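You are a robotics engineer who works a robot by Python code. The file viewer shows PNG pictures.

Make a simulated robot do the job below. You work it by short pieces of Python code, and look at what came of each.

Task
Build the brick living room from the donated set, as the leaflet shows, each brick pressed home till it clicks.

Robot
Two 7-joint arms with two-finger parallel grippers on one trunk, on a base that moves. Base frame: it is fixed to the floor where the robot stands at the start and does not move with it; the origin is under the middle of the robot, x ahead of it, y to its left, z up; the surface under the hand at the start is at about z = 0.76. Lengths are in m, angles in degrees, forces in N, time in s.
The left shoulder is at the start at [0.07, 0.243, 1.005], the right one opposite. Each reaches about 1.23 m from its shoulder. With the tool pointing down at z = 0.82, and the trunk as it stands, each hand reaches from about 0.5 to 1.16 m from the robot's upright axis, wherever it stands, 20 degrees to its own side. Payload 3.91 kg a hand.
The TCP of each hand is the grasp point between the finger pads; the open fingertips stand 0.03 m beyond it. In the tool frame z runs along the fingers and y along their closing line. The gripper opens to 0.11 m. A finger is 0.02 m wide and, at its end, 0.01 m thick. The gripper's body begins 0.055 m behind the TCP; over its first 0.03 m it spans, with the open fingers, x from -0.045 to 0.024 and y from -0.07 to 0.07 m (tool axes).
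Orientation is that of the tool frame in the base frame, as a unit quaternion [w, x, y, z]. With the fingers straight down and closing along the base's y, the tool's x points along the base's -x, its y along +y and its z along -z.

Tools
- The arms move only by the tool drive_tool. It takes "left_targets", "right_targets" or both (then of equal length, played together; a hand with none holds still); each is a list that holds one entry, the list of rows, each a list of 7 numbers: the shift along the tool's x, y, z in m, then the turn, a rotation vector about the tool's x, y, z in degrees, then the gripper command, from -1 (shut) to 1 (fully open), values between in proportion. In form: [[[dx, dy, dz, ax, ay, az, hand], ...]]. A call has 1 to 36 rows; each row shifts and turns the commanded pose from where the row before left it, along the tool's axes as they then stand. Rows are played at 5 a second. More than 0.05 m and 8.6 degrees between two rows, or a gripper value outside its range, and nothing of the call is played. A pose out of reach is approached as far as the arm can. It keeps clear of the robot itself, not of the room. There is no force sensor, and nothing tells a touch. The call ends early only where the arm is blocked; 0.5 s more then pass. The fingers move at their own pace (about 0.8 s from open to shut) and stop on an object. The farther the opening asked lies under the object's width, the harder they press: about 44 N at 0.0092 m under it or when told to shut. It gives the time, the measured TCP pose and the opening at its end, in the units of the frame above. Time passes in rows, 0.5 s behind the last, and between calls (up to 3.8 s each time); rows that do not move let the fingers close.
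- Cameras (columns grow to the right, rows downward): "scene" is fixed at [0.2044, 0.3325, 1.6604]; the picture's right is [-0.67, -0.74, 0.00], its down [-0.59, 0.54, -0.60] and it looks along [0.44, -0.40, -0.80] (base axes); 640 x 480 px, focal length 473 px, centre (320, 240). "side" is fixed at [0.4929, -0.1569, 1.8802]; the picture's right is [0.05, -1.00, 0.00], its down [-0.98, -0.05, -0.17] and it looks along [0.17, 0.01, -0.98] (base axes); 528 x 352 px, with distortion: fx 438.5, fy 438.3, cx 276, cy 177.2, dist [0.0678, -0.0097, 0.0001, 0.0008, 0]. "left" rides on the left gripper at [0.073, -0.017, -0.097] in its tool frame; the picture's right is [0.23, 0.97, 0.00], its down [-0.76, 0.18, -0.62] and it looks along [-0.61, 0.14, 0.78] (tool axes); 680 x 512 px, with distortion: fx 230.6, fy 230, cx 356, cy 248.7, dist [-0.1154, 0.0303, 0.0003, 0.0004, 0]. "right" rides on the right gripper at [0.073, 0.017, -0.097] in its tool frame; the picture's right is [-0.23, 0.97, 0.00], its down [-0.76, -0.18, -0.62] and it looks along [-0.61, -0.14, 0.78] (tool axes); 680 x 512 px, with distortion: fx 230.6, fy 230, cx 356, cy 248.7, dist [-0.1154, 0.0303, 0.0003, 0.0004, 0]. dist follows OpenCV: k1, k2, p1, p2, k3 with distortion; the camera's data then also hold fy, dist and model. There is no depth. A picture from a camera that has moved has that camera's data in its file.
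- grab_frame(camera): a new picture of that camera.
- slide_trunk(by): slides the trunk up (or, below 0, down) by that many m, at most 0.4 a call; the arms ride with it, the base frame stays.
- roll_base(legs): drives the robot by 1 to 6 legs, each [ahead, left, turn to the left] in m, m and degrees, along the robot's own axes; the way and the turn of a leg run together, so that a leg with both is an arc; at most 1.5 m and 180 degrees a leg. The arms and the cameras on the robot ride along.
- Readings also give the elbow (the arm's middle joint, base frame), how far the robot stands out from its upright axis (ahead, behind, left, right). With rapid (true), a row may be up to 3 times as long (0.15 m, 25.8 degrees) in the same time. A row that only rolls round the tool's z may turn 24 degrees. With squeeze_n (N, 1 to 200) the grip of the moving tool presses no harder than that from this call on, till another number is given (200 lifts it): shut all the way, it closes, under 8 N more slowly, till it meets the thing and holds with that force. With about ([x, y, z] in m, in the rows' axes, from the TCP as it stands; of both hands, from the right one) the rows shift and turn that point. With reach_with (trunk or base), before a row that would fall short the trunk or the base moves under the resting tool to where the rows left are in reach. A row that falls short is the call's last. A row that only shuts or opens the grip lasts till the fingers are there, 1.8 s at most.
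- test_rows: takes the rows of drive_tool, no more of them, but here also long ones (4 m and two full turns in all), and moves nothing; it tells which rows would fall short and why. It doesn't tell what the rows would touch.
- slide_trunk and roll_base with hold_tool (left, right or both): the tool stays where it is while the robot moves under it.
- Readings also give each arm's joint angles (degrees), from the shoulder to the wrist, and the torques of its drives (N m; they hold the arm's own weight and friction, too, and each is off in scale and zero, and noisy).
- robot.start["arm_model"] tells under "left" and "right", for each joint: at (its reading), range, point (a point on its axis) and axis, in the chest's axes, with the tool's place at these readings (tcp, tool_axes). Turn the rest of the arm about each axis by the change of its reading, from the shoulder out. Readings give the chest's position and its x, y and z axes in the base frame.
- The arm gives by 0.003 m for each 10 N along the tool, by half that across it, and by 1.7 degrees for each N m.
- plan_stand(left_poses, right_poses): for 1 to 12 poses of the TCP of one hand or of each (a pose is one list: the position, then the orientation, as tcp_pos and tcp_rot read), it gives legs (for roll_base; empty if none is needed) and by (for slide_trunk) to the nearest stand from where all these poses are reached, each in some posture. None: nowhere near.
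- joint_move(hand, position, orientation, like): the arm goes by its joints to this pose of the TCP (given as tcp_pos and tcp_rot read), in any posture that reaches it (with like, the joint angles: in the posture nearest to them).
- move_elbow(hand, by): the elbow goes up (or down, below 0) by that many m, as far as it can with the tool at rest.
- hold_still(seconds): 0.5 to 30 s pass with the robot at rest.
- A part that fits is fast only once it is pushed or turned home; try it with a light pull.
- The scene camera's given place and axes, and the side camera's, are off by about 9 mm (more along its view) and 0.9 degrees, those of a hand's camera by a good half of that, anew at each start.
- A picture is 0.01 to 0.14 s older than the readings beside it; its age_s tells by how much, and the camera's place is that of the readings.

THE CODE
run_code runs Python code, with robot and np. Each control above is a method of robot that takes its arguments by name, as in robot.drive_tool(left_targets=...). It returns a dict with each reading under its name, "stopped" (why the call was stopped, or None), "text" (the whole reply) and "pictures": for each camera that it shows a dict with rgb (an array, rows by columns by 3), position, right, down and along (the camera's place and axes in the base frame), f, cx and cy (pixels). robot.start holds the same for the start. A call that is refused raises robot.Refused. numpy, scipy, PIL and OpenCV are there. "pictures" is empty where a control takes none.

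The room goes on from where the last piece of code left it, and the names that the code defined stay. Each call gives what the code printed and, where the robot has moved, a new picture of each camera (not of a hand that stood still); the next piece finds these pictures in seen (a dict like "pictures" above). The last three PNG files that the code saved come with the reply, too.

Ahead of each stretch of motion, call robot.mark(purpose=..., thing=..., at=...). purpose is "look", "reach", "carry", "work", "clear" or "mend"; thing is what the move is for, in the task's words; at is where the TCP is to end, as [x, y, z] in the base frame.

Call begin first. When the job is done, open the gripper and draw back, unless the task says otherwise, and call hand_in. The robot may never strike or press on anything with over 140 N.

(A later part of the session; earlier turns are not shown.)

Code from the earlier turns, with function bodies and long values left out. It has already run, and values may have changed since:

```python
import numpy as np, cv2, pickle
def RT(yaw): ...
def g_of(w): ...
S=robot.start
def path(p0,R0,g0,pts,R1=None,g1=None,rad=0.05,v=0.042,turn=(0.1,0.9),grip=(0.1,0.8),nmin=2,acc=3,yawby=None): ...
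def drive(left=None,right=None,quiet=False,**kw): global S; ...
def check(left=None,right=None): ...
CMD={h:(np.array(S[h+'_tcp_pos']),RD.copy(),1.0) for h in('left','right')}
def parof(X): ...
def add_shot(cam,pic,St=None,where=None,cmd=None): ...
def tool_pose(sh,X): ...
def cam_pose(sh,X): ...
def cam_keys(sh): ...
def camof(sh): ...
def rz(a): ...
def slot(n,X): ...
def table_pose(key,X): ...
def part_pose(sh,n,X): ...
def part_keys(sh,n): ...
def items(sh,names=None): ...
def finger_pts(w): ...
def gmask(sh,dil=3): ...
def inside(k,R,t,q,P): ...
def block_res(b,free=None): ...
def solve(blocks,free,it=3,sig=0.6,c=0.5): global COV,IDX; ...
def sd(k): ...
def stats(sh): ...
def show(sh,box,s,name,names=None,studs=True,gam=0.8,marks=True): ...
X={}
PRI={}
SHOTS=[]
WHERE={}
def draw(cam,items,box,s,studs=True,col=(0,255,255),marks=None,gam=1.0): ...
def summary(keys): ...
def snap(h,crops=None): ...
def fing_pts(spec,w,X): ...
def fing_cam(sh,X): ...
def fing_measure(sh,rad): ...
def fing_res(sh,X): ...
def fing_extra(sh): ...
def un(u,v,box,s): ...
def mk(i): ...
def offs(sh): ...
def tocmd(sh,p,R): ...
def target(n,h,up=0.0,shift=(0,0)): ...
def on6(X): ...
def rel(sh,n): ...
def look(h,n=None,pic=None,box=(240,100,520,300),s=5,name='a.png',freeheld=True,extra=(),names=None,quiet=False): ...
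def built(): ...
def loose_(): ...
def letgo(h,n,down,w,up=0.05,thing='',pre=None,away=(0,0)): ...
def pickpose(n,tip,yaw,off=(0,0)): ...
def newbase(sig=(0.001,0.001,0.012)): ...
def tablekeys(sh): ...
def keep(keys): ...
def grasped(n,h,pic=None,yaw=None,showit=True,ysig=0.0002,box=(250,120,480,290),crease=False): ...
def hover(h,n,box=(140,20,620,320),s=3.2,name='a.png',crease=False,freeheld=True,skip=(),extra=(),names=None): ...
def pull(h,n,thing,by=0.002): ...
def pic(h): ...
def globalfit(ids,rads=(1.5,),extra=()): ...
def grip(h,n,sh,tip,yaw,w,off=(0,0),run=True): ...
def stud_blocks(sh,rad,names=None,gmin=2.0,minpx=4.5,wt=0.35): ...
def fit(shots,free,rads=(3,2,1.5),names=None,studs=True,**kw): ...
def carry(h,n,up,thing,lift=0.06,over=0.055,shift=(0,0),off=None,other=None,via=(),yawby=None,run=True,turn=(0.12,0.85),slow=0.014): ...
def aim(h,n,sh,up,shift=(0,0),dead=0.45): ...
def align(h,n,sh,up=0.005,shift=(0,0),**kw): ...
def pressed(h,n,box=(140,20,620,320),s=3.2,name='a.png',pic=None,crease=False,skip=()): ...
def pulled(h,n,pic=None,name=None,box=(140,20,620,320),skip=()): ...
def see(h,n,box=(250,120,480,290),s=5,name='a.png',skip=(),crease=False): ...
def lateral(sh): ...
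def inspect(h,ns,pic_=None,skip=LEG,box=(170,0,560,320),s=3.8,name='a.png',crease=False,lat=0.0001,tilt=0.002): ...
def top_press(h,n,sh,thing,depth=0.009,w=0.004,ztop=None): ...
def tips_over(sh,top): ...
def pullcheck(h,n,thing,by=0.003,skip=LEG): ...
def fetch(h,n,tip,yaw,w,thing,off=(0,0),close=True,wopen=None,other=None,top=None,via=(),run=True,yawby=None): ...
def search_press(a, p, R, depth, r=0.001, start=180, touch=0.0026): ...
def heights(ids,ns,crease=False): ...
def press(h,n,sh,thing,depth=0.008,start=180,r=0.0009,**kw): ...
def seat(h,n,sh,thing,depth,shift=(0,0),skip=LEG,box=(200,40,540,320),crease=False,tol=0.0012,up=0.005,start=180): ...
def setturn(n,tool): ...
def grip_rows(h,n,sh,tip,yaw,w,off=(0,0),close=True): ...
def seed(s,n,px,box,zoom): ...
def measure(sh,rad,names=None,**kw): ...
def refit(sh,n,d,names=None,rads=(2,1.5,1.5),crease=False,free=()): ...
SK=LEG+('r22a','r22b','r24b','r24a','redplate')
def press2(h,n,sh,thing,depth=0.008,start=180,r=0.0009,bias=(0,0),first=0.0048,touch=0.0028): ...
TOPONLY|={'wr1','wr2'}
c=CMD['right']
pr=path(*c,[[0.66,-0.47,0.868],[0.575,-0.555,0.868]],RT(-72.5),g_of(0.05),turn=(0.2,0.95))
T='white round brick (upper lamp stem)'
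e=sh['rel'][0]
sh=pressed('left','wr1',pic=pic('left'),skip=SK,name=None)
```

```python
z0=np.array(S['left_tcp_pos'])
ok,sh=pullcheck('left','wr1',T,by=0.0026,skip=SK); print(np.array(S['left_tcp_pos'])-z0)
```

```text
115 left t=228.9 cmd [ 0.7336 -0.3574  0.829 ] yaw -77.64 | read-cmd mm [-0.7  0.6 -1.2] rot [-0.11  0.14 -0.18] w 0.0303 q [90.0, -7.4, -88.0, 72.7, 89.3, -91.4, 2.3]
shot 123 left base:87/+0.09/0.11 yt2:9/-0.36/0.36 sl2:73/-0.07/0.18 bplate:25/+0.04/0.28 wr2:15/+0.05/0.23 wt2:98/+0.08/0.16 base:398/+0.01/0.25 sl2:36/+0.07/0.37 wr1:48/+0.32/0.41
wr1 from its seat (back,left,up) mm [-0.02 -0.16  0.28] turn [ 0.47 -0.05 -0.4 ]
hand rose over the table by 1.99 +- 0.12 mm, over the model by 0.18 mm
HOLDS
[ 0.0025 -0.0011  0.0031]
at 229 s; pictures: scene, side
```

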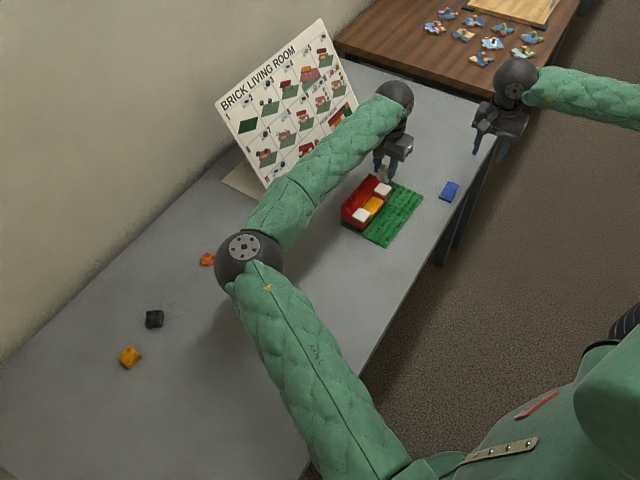

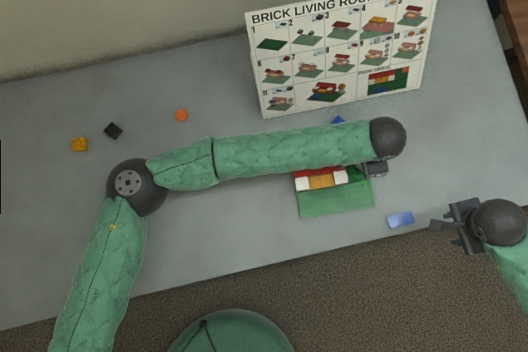

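```python
letgo('left','wr1',sh['lift']+0.0003,0.042,thing=T,up=0.056); newbase(); TOPONLY.discard('wr1')
si=inspect('left',['wr1'],pic('left'),skip=SK,box=(280,90,450,250),s=6,name='b.png')
T='yellow brick (lampshade)'
ps=fetch('left','ybrick',0.007,-90,0.032,T,top=0.86,via=[[0.737,-0.17,0.886]])
sh=grasped('ybrick','left',pic=pic('left'),box=(290,150,450,280))
```

```text
116 left t=230.7 cmd [ 0.7336 -0.3574  0.8827] yaw -77.64 | read-cmd mm [-1.8  0.9  1.3] rot [-0.04  0.23 -0.18] w 0.0422 q [92.9, -7.6, -85.7, 72.1, 91.4, -94.3, 2.1]
s124 [0.67 0.54 0.06] [-0.09 -0.1  -0.02] +- [0.33 0.33 0.17] [0.06 0.06 0.08]
base17 [ 668.04 -288.13] 12.82 +- [0.31 0.31] 0.1
d_wr1_124 [ 0.01 -0.   -0.06] [0. 0. 0.] +- [0.09 0.1  0.47] [0.11 0.11 0.11]
shot 124 left base:87/+0.02/0.10 yt2:12/-0.20/0.20 sl2:53/-0.01/0.12 bplate:16/-0.13/0.14 wr1:20/-0.05/0.18 wr2:12/-0.35/0.40 btile:50/+0.15/0.15 blue:43/-0.01/0.20 wt2:66/-0.01/0.12 base:213/-0.62/0.76 sl2:48/+0.23/0.24 wr1:53/+0.20/0.25
est-cmd [-1.12  1.32  0.68]
rows 26 to [0.7454 0.3643 0.7969] yaw -81.5
117 left t=237.1 cmd [0.7454 0.3643 0.7969] yaw -81.54 | read-cmd mm [-0.7  1.9 -1.1] rot [-0.01  0.16 -0.02] w 0.0304 q [85.8, 61.2, -85.9, 107.0, 88.0, -90.7, -35.9]
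before closing: part in hand [ -0.81  -0.4  -37.68] rel yaw -0.00
s125 [ 0.29 -0.05  0.47] [-0.01 -0.02  0.01] +- [0.55 0.6  0.42] [0.11 0.11 0.11]
h_ybrick_125 [ 9.900e-01 -3.000e-02 -3.783e+01] [0.06 0.08 0.04] +- [0.26 0.14 0.41] [0.22 0.24 0.22]
shot 125 left blackC:6/-0.06/0.25 ybrick:34/+0.07/0.20 ybrick:46/+0.29/0.39
est-cmd [-0.5   1.93 -0.48] tips over table 7.82
at 237 s; pictures: scene, left, side, b.png, g.png
```

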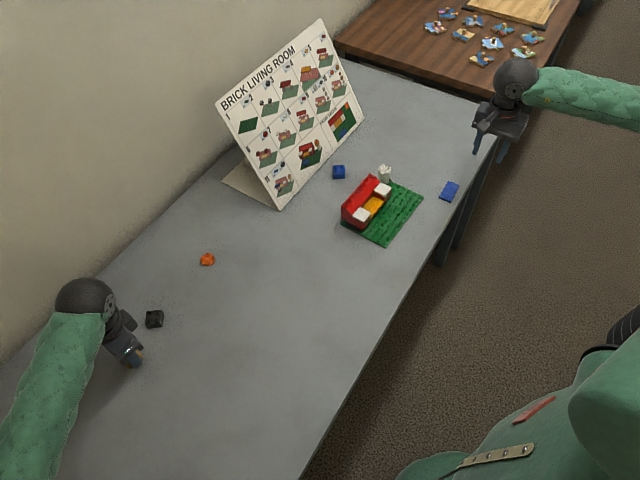

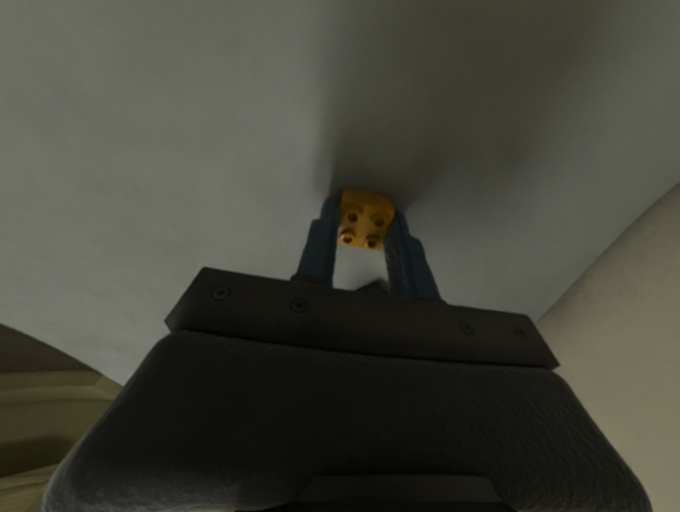

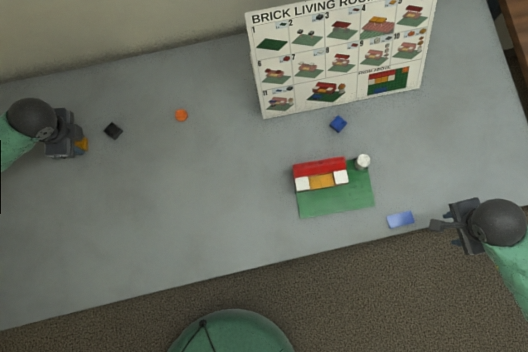

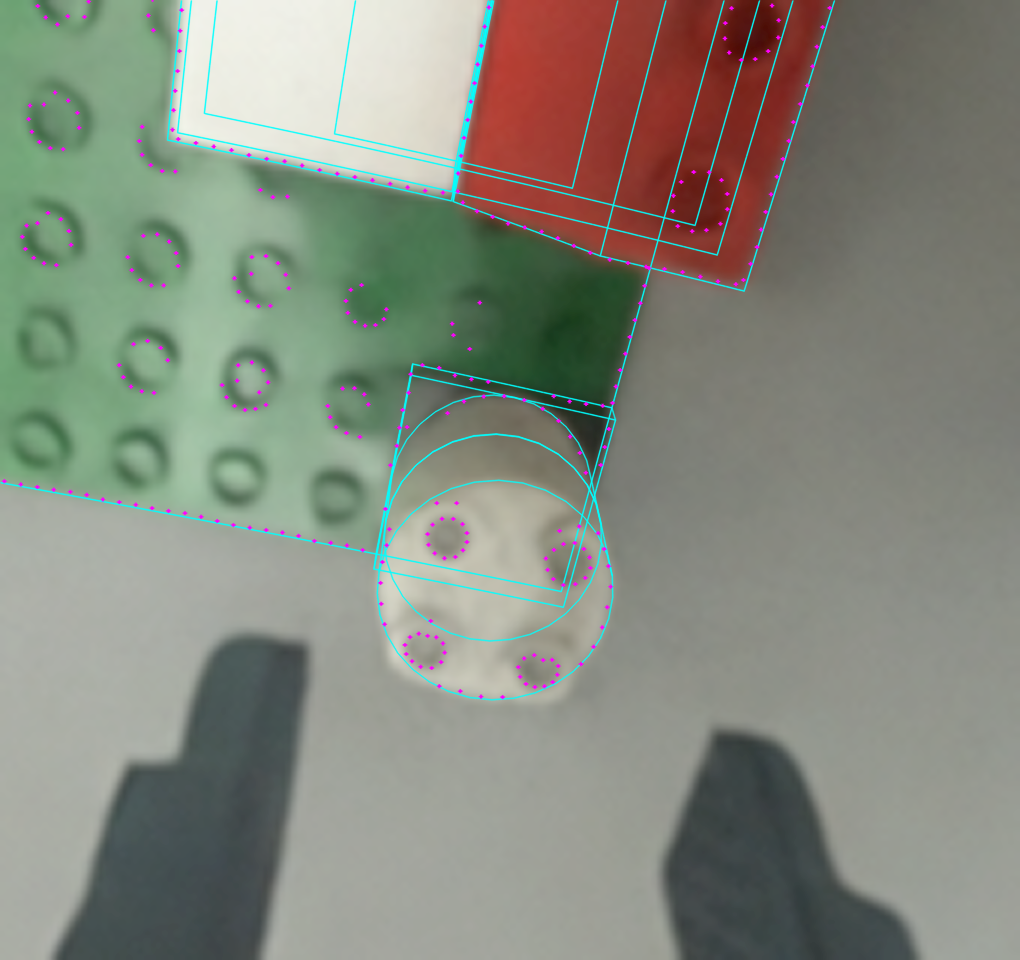

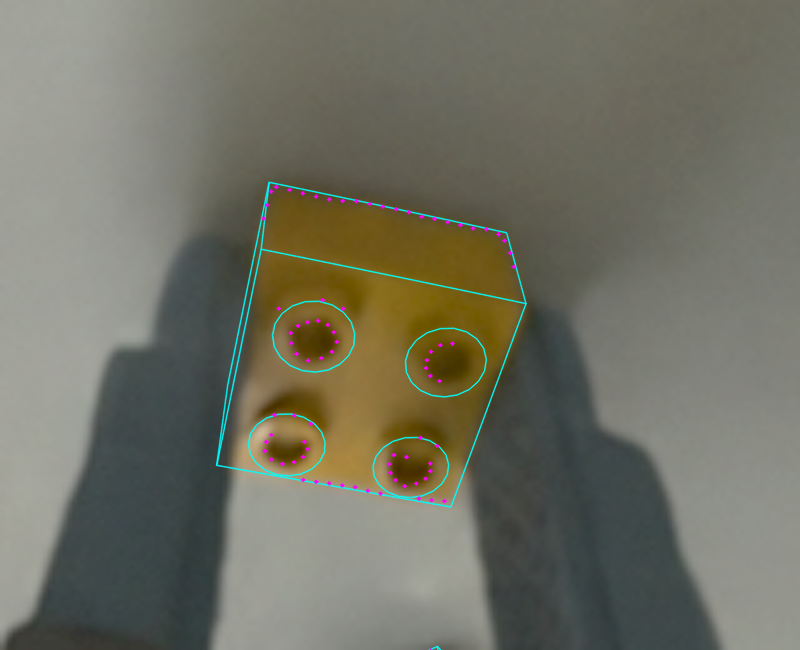

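```python
setturn('ybrick',-90); OL=np.array([-0.0013,0.0015,-0.0008])
ps=carry('left','ybrick',0.0085,T,lift=0.06,over=0.034,off=OL)
seen['left']=pic('left'); sh=hover('left','ybrick',skip=SK,name=None)
show(sh,(220,40,480,300),4.5,'a.png',names=['base','bplate','wr2','wr1','ybrick','sl2','wt2','blue'],studs=False,gam=0.7)
```

```text
rows 26 to [ 0.7337 -0.356   0.8569] yaw -77.2
118 left t=243.2 cmd [ 0.7337 -0.356   0.8569] yaw -77.23 | read-cmd mm [-4.4  2.4  0.1] rot [ 0.02 -0.13  0.14] w 0.0304 q [91.5, -7.2, -86.3, 73.1, 90.0, -93.2, 3.1]
s126 [ 0.09 -0.28  0.23] [-0.07 -0.09 -0.04] +- [0.26 0.25 0.13] [0.05 0.05 0.07]
base17 [ 667.94 -288.16] 12.9 +- [0.25 0.24] 0.08
h_ybrick_125 [  1.13  -0.06 -38.03] [-0.03  0.14  0.11] +- [0.18 0.14 0.29] [0.26 0.4  0.21]
shot 126 left base:85/+0.08/0.11 yt2:13/-0.02/0.16 sl2:63/-0.01/0.14 bplate:22/-0.14/0.25 wr2:14/-0.15/0.22 ybrick:34/+0.17/0.25 btile:54/+0.12/0.15 blue:46/-0.02/0.13 wt2:78/+0.02/0.20 base:365/-0.07/0.42 sl2:48/+0.25/0.31 ybrick:44/+0.12/0.24
est-cmd [-3.1   2.05 -0.1 ] [-0.12 -0.19  0.06]
ybrick from its seat (back,left,up) mm [-1.56  0.64  9.01] turn [-0.1  -0.07  0.05]
at 243 s; pictures: scene, left, side, a.png
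```

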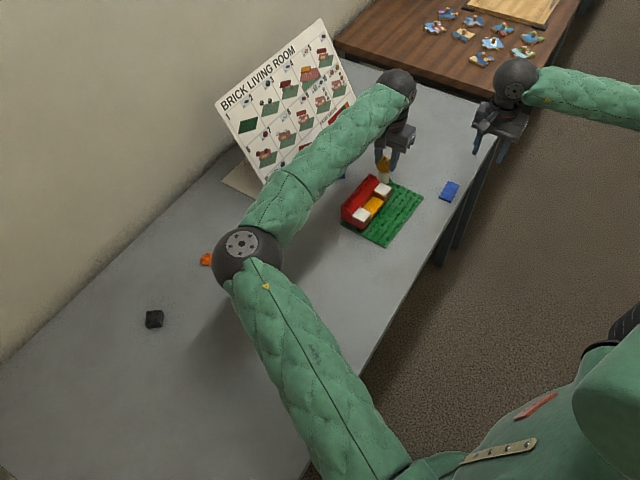

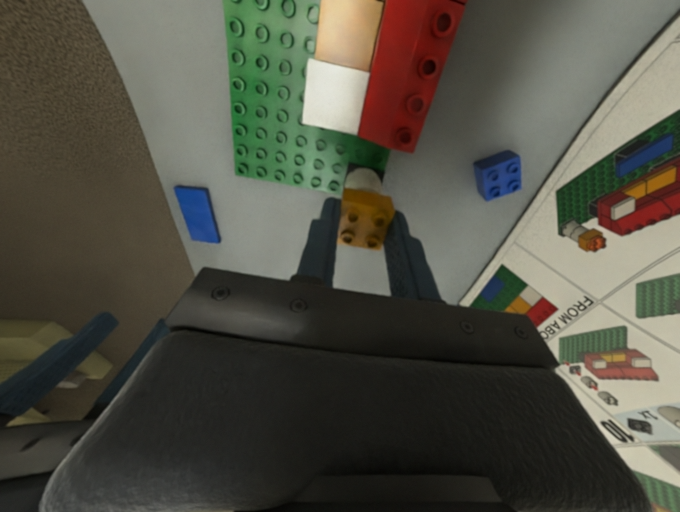

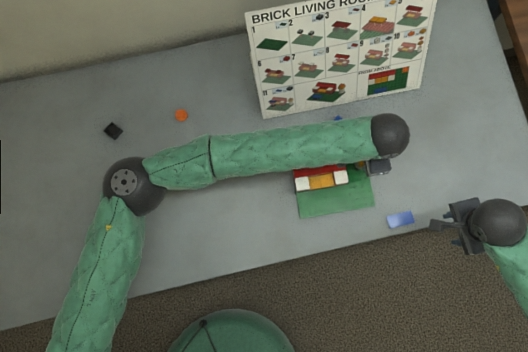

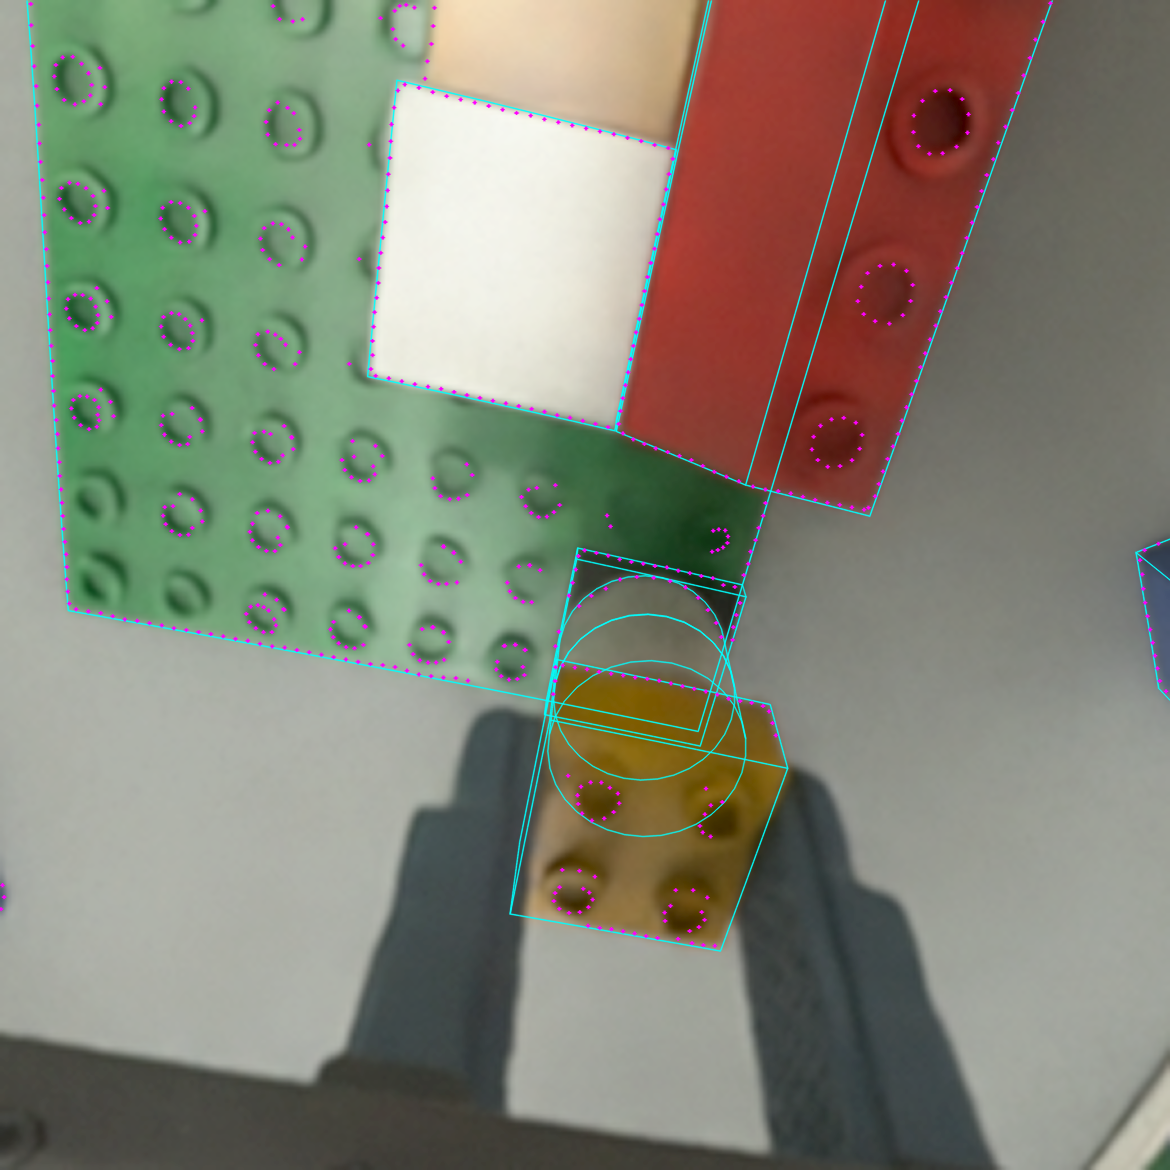

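```python
MEAN={'left':np.array([-0.0015,0.0016]),'right':np.array([-0.0017,0.0008])}
def blend(h,sh,keepf=0.4):
    d=(1-keepf)*(MEAN[h]-offs(sh)[0][:2]); Rb,_=table_pose(WHERE['base'][1],X); b=-(Rb.T@np.r_[d,0])[:2]; print('bias',np.round(b*1e3,2)); return tuple(b)
sh=align('left','ybrick',sh,up=0.0055,shift=blend('left',sh),skip=SK,name=None)
e=sh['rel'][0]
if np.linalg.norm(e[:2])<0.0017:
    b=blend('left',sh); st=np.degrees(np.arctan2(-b[1],-b[0]))
    press2('left','ybrick',sh,T,depth=0.0095,start=st,r=0.0009,first=0.005,bias=b,touch=0.003)
    sh=pressed('left','ybrick',pic=pic('left'),skip=SK,name=None)
show(sh,(290,140,450,280),7,'a.png',names=['base','bplate','wr2','wr1','ybrick'],studs=False,gam=0.6)
```

```text
bias [-0.88  0.48]
119 left t=243.9 cmd [ 0.7344 -0.356   0.8534] yaw -77.23 | read-cmd mm [-3.5  3.1  0.8] rot [-0.07 -0.06  0.14] w 0.0304 q [91.3, -7.2, -86.4, 73.0, 89.9, -93.1, 3.0]
s127 [ 0.52 -0.06 -0.31] [-0.01 -0.15 -0.07] +- [0.26 0.25 0.12] [0.05 0.05 0.07]
base17 [ 667.83 -288.11] 12.89 +- [0.25 0.24] 0.08
h_ybrick_125 [  1.12  -0.05 -38.01] [-0.01  0.16  0.08] +- [0.18 0.14 0.29] [0.26 0.41 0.21]
shot 127 left base:87/+0.09/0.11 yt2:13/-0.18/0.18 sl2:64/-0.04/0.14 bplate:23/+0.14/0.28 wr2:15/-0.09/0.31 ybrick:34/+0.17/0.24 btile:55/+0.14/0.14 blue:46/-0.06/0.14 wt2:80/+0.09/0.21 base:372/-0.02/0.43 sl2:48/+0.24/0.33 ybrick:46/+0.19/0.33
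est-cmd [-2.52  2.51  0.34] [-0.14 -0.18  0.1 ]
ybrick from its seat (back,left,up) mm [-0.1   0.72  5.96] turn [-0.09 -0.08  0.06]
bias [-0.47  0.67]
120 left t=246.5 cmd [ 0.7341 -0.3561  0.8379] yaw -77.23 | read-cmd mm [-3.   1.4  9.4] rot [-0.05 -0.22  0.14] w 0.0304 q [90.7, -7.4, -86.6, 72.6, 89.3, -92.8, 2.8]
[39.71, 3.06, 3.8, -3.32, 0.24, 0.08, 0.21]
h_ybrick_125 [  1.23  -0.04 -38.04] [-0.01  0.09  0.08] +- [0.17 0.14 0.29] [0.26 0.4  0.21]
shot 128 left base:88/+0.08/0.14 yt2:12/-0.17/0.19 sl2:66/+0.00/0.14 bplate:23/+0.09/0.25 wr2:14/-0.05/0.29 ybrick:34/+0.13/0.13 wt2:84/+0.02/0.22 base:386/-0.02/0.30 sl2:46/+0.09/0.23 ybrick:44/+0.11/0.24
est-cmd [-2.12  1.55  9.23] [-0.04 -0.31  0.04]
ybrick from its seat (back,left,up) mm [-0.2  -0.44 -0.64] turn [-0.1  -0.22  0.  ]
at 247 s; pictures: scene, left, side, a.png
```

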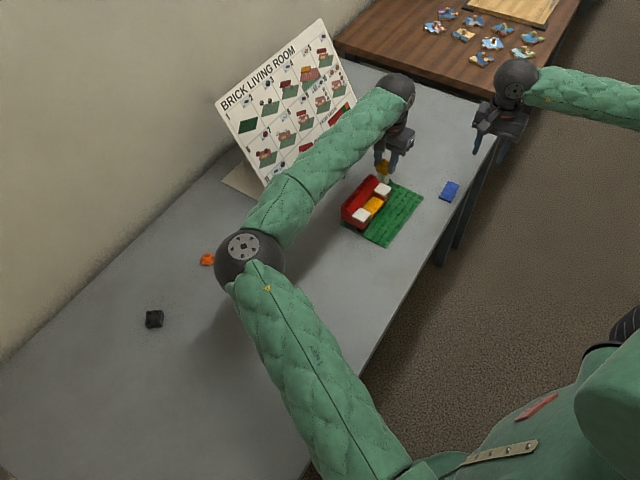

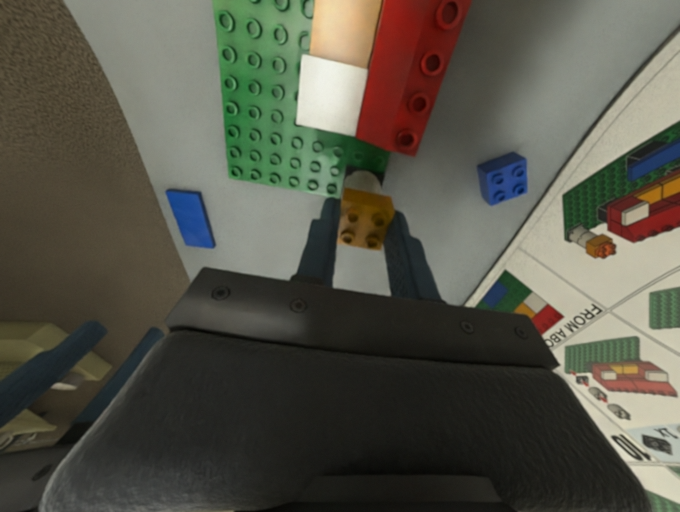

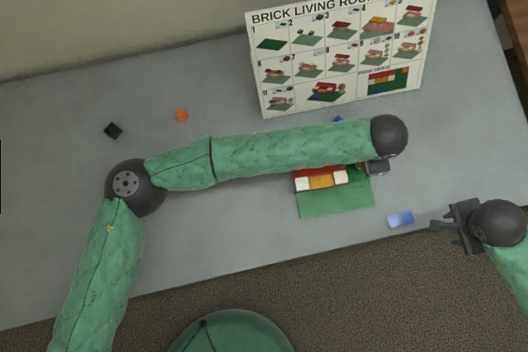

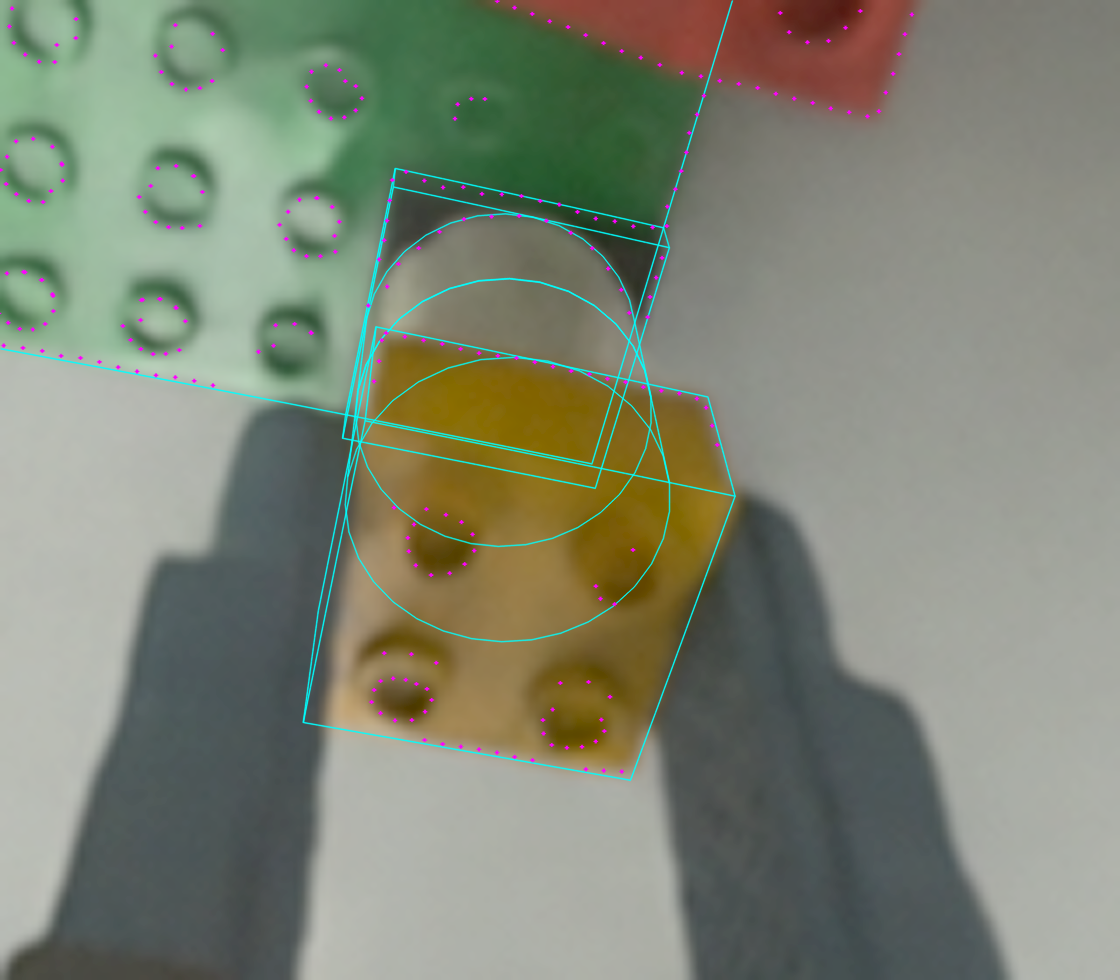

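```python
z0=np.array(S['left_tcp_pos'])
ok,sh=pullcheck('left','ybrick',T,by=0.0024,skip=SK); print(np.array(S['left_tcp_pos'])-z0)
print(np.round(X['orange'],4),np.degrees(X['orange'][2]))
show(SHOTS[89],(255,0,355,100),9,'a.png',names=['orange'])
```

```text
121 left t=247.4 cmd [ 0.7341 -0.3561  0.8498] yaw -77.23 | read-cmd mm [-3.2  0.6 -2. ] rot [ 0.02 -0.13  0.05] w 0.0304 q [91.4, -7.3, -87.0, 72.9, 90.1, -92.5, 3.0]
shot 129 left base:88/+0.09/0.16 yt2:12/-0.30/0.30 sl2:66/+0.04/0.14 bplate:23/+0.06/0.17 wr2:14/-0.13/0.19 ybrick:34/+0.14/0.15 wt2:84/+0.02/0.18 base:391/-0.05/0.35 sl2:46/+0.04/0.13 ybrick:47/+0.20/0.35
ybrick from its seat (back,left,up) mm [-0.17 -0.49 -0.47] turn [ 0.06 -0.17  0.02]
hand rose over the table by 0.82 +- 0.14 mm, over the model by 0.17 mm
UNCLEAR
[-0.0002 -0.0008  0.0005]
[0.8398 0.1173 0.1573] 9.011046010103895
at 248 s; pictures: scene, side, a.png
```

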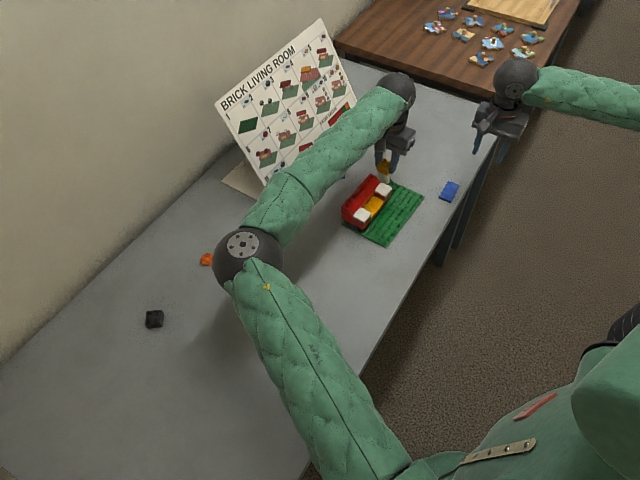

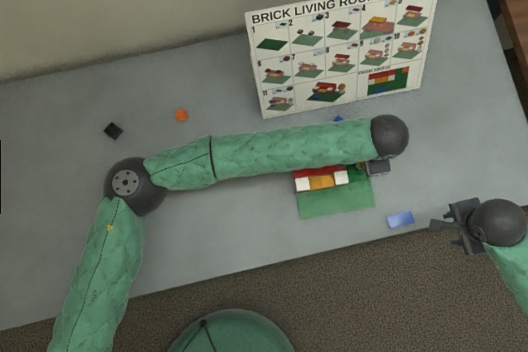

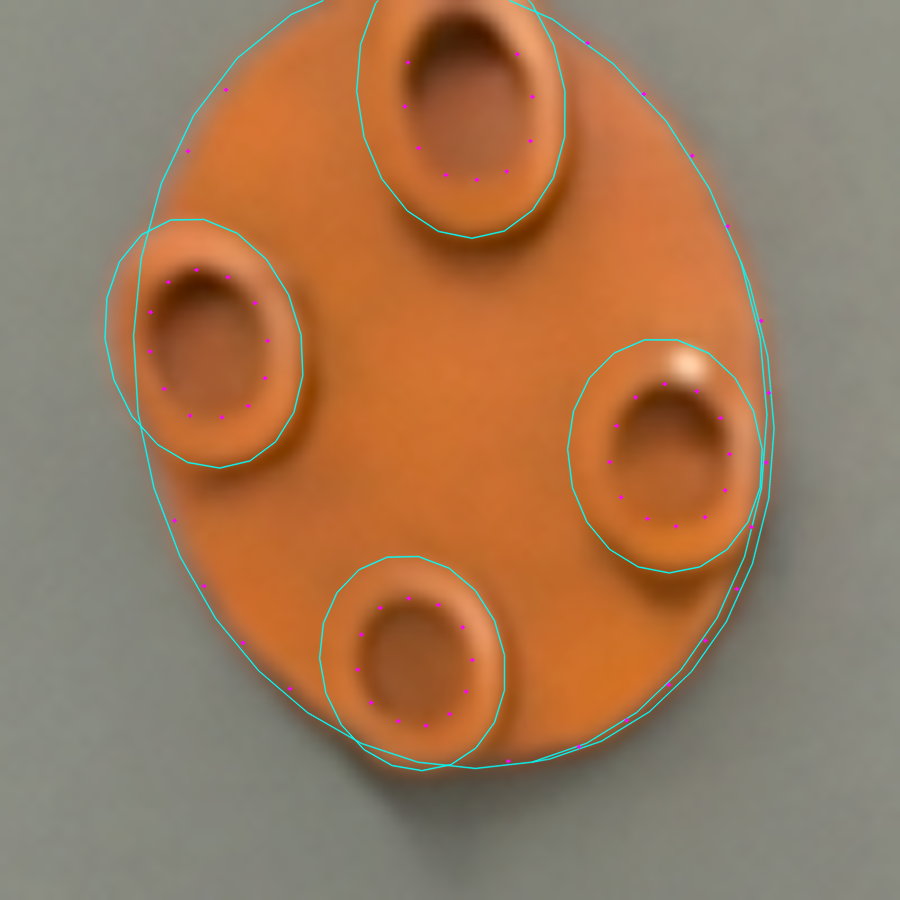

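```python
letgo('left','ybrick',0.001,0.042,thing=T,up=0.038); newbase()
si=inspect('left',['ybrick'],pic('left'),skip=SK,box=(280,110,450,270),s=6,name='b.png')
T='orange round plate (lamp top)'
ps=fetch('left','orange',0.011,-90,0.032,T,close=False,wopen=0.05,top=0.868,via=[[0.752,-0.10,0.888]],run=False); print(np.round([p[0] for p in ps],3))
```

```text
122 left t=249.0 cmd [ 0.7341 -0.3561  0.8868] yaw -77.23 | read-cmd mm [-4.7  0.3 -0. ] rot [-0.07 -0.06  0.05] w 0.0423 q [93.1, -7.5, -84.9, 72.6, 91.2, -94.8, 3.0]
s130 [-0.06  0.45 -0.05] [-0.08 -0.11 -0.02] +- [0.33 0.33 0.17] [0.06 0.06 0.08]
base18 [ 667.34 -289.1 ] 12.82 +- [0.31 0.31] 0.1
d_ybrick_130 [-0.06 -0.07 -0.59] [ 0.01 -0.02  0.02] +- [0.08 0.09 0.3 ] [0.11 0.11 0.11]
shot 130 left base:86/+0.01/0.09 yt2:13/-0.31/0.31 sl1:3/+0.28/0.28 sl2:52/-0.05/0.12 bplate:18/-0.21/0.22 wr2:11/-0.30/0.34 ybrick:64/+0.16/0.19 btile:50/-0.00/0.12 blue:42/-0.05/0.15 wt2:64/+0.01/0.16 base:235/-0.55/0.76 sl2:48/+0.18/0.33 ybrick:56/+0.14/0.29
est-cmd [-3.83  0.58 -0.45]
rows 19 to [0.8408 0.1148 0.8009] yaw -81.0
[[ 0.735 -0.349  0.887]
 [ 0.736 -0.329  0.887]
 [ 0.738 -0.295  0.887]
 [ 0.741 -0.254  0.887]
 [ 0.744 -0.214  0.887]
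 [ 0.747 -0.173  0.888]
 [ 0.75  -0.132  0.888]
 [ 0.757 -0.092  0.887]
 [ 0.771 -0.054  0.884]
 [ 0.787 -0.016  0.88 ]
 [ 0.802  0.021  0.877]
 [ 0.818  0.059  0.873]
 [ 0.833  0.096  0.866]
 [ 0.84   0.114  0.84 ]
 [ 0.841  0.115  0.82 ]
 [ 0.841  0.115  0.813]
 [ 0.841  0.115  0.806]
 [ 0.841  0.115  0.802]
 [ 0.841  0.115  0.801]]
at 249 s; pictures: scene, left, side, b.png
```

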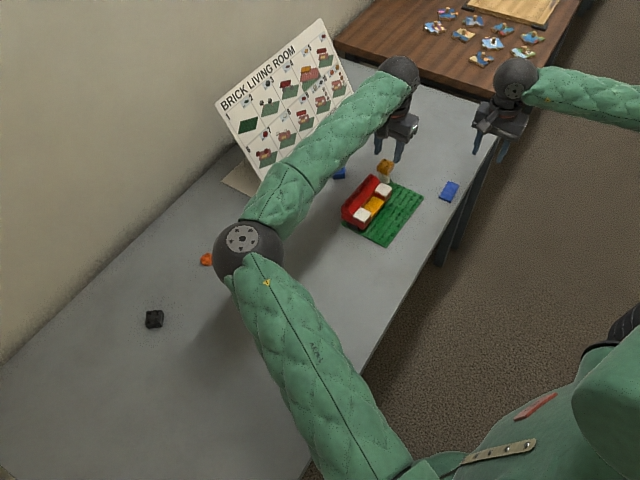

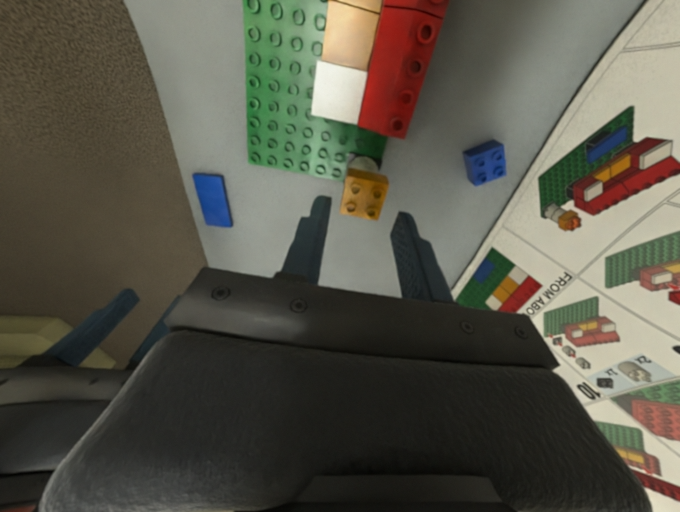

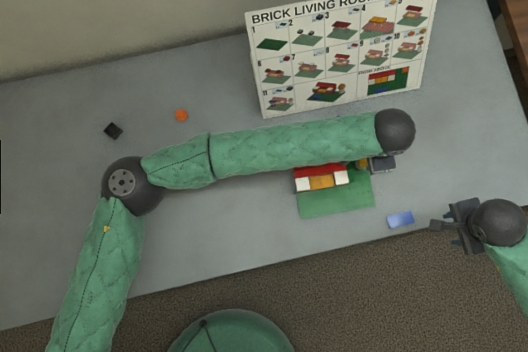

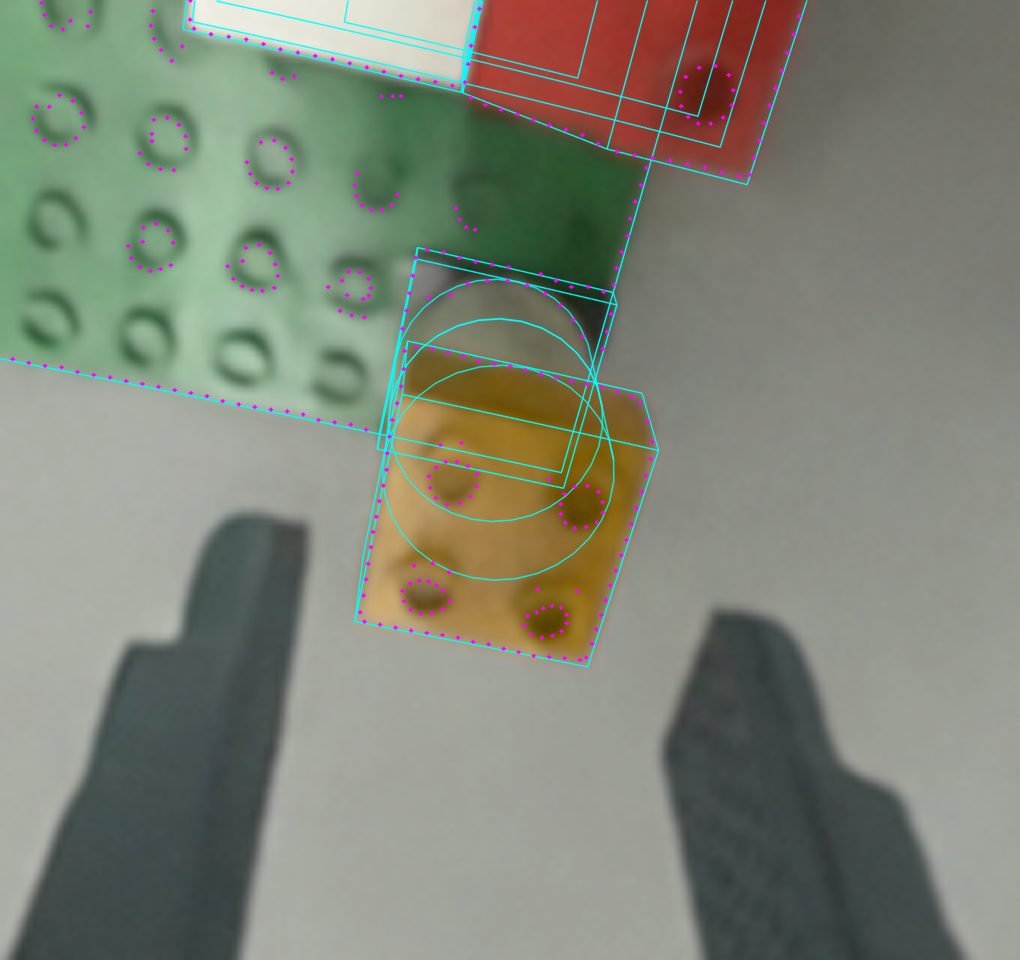

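```python
ps=fetch('left','orange',0.011,-90,0.032,T,close=False,wopen=0.05,top=0.868,via=[[0.752,-0.10,0.888]])
seen['left']=pic('left'); sh=see('left','orange',box=(310,160,420,260),s=9,name='a.png',skip=SK)
```

```text
rows 19 to [0.8408 0.1148 0.8009] yaw -81.0
123 left t=253.2 cmd [0.8408 0.1148 0.8009] yaw -80.99 | read-cmd mm [-1.   1.  -3.2] rot [ 0.1  -0.24 -0.09] w 0.0501 q [87.9, 34.9, -87.6, 92.9, 87.8, -90.9, -23.1]
s131 [-0.09  0.99  0.01] [-0.02  0.01  0.02] +- [0.51 0.55 0.48] [0.09 0.1  0.1 ]
orange [839.94 116.46] 9.04 +- [0.51 0.51] 0.79
shot 131 left base:10/-0.05/0.09 orange:23/+0.17/0.21 orange:46/+0.17/0.29
est-cmd [-0.6   1.2  -3.46] part in hand [ -0.53  -0.34 -38.84] rel yaw 90.05 tips over table 8.84
at 253 s; pictures: scene, left, side, a.png
```

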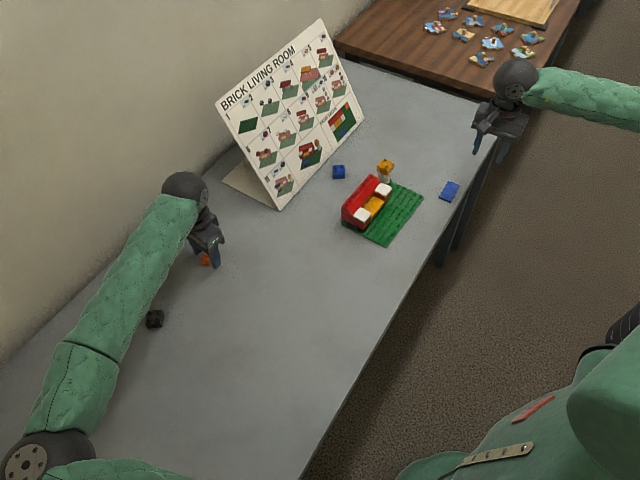

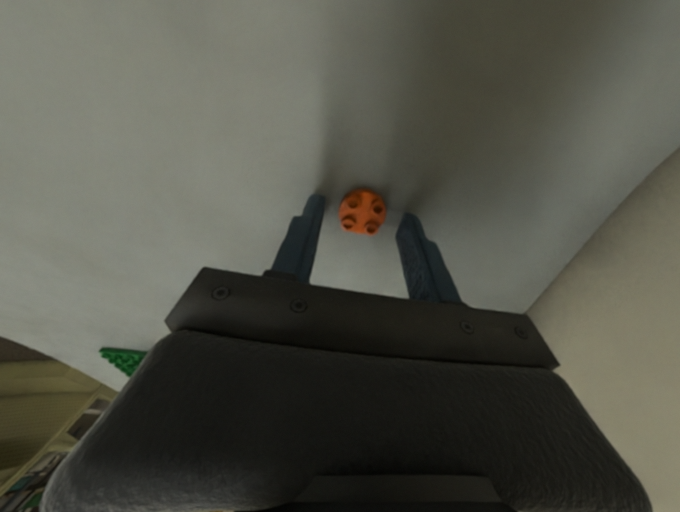

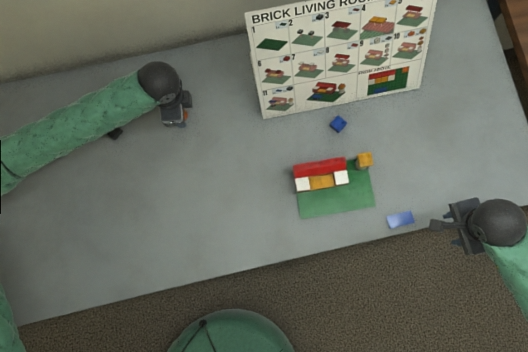

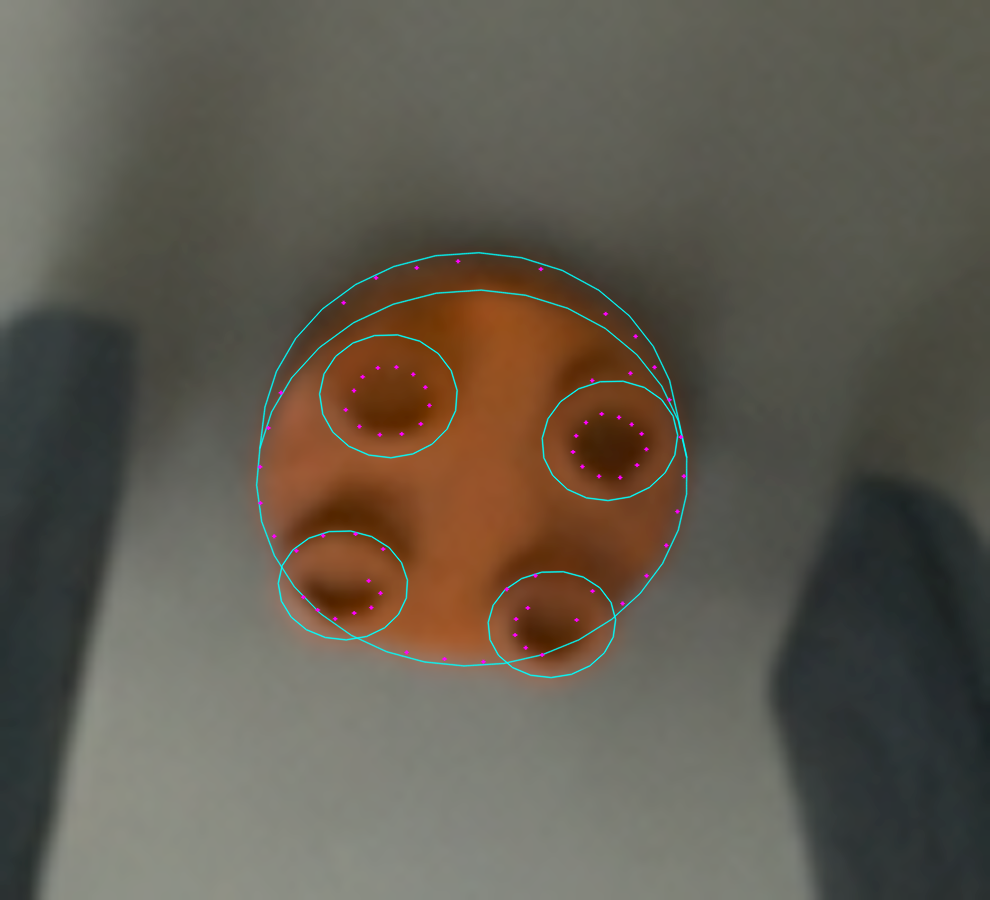

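```python
pl=grip_rows('left','orange',sh,0.0017,-90,0.034)
print(check(left=pl)); drive(left=pl)
sh=grasped('orange','left',pic=pic('left'),box=(310,165,420,265))
```

```text
True
124 left t=255.0 cmd [0.8405 0.1153 0.7937] yaw -80.94 | read-cmd mm [-1.5  0.8 -0.6] rot [-0.11  0.02 -0.13] w 0.0301 q [87.4, 34.9, -87.6, 92.7, 87.8, -90.8, -23.3]
before closing: part in hand [ -0.28   0.4  -34.51] rel yaw 0.05
s132 [ 0.15  0.04 -0.26] [ 0.04 -0.04  0.02] +- [0.75 0.76 0.49] [0.09 0.1  0.1 ]
h_orange_132 [ 3.100e-01  1.000e-02 -3.457e+01] [ 0.18 -0.    0.25] +- [0.32 0.14 0.5 ] [0.23 0.24 0.77]
shot 132 left base:10/-0.00/0.11 orange:11/+0.23/0.23 orange:49/+0.19/0.30
est-cmd [-0.82  0.9  -0.59] tips over table 4.56
at 255 s; pictures: scene, left, side, g.png
```

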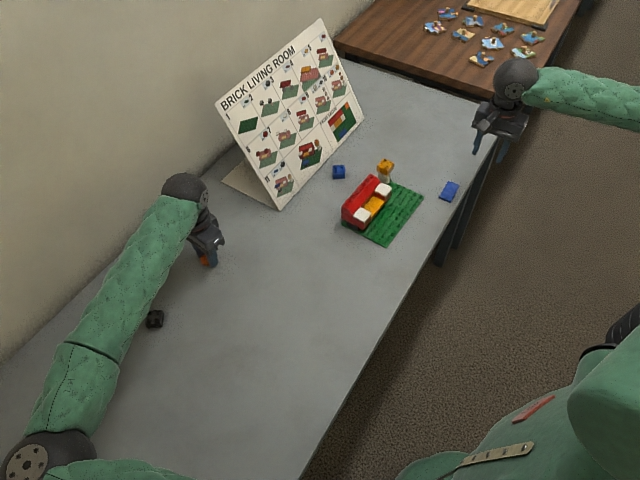

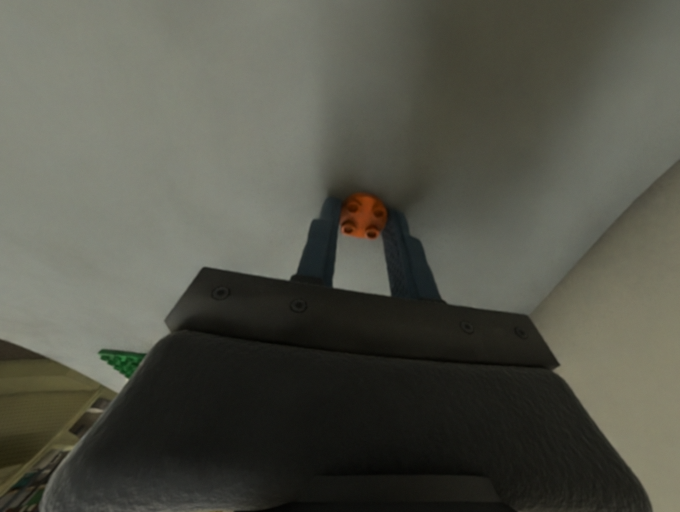

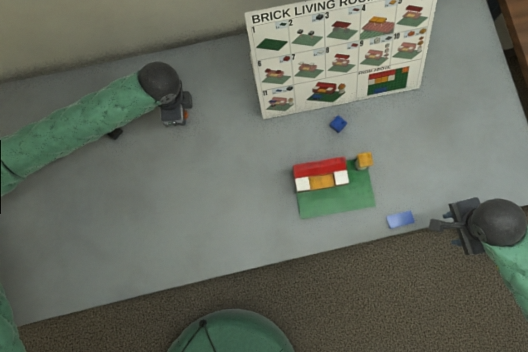

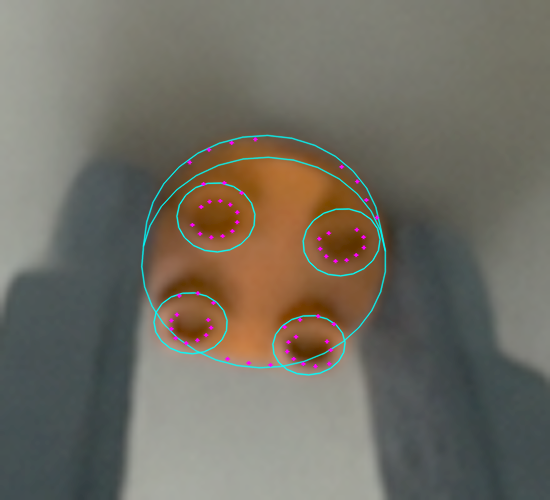

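```python
setturn('orange',-90); OL=np.array([-0.002,0.0014,-0.0004])
k=WHERE['orange'][2]; PRI[k]=(X[k].copy(),np.array([0.0004,0.0002,0.0005,0.008,0.02,0.01]))
ps=carry('left','orange',0.009,T,lift=0.06,over=0.021,off=OL,via=[[0.752,-0.10,0.892]])
seen['left']=pic('left'); sh=hover('left','orange',skip=SK,name=None)
show(sh,(280,120,450,270),7,'a.png',names=['base','bplate','ybrick','orange'],studs=False,gam=0.7)
```

```text
rows 20 to [ 0.7339 -0.3575  0.8729] yaw -77.4
125 left t=259.7 cmd [ 0.7339 -0.3575  0.8729] yaw -77.41 | read-cmd mm [-1.4  3.  -1.8] rot [-0.    0.15 -0.41] w 0.0301 q [92.8, -7.5, -86.2, 72.3, 91.6, -93.6, 2.1]
s133 [ 0.09 -0.29  0.52] [-0.13 -0.08  0.05] +- [0.27 0.26 0.14] [0.06 0.05 0.07]
base18 [ 667.36 -289.08] 12.82 +- [0.25 0.24] 0.08
h_orange_132 [ 2.900e-01  3.000e-02 -3.462e+01] [0.14 0.34 0.23] +- [0.24 0.14 0.39] [0.43 0.83 0.5 ]
shot 133 left base:89/+0.09/0.11 yt2:13/-0.06/0.11 sl2:56/-0.04/0.11 bplate:20/-0.17/0.31 wr2:13/-0.07/0.24 ybrick:32/+0.11/0.21 orange:14/-0.01/0.24 btile:51/+0.12/0.14 blue:43/-0.07/0.14 wt2:72/-0.02/0.29 base:312/-0.21/0.53 sl2:48/+0.19/0.30 orange:55/+0.16/0.37
est-cmd [-0.96  2.52 -1.87] [-0.16  0.06 -0.33]
orange from its seat (back,left,up) mm [1.17 0.83 7.48] turn [ 0.2   0.14 -0.34]
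at 260 s; pictures: scene, left, side, a.png
```

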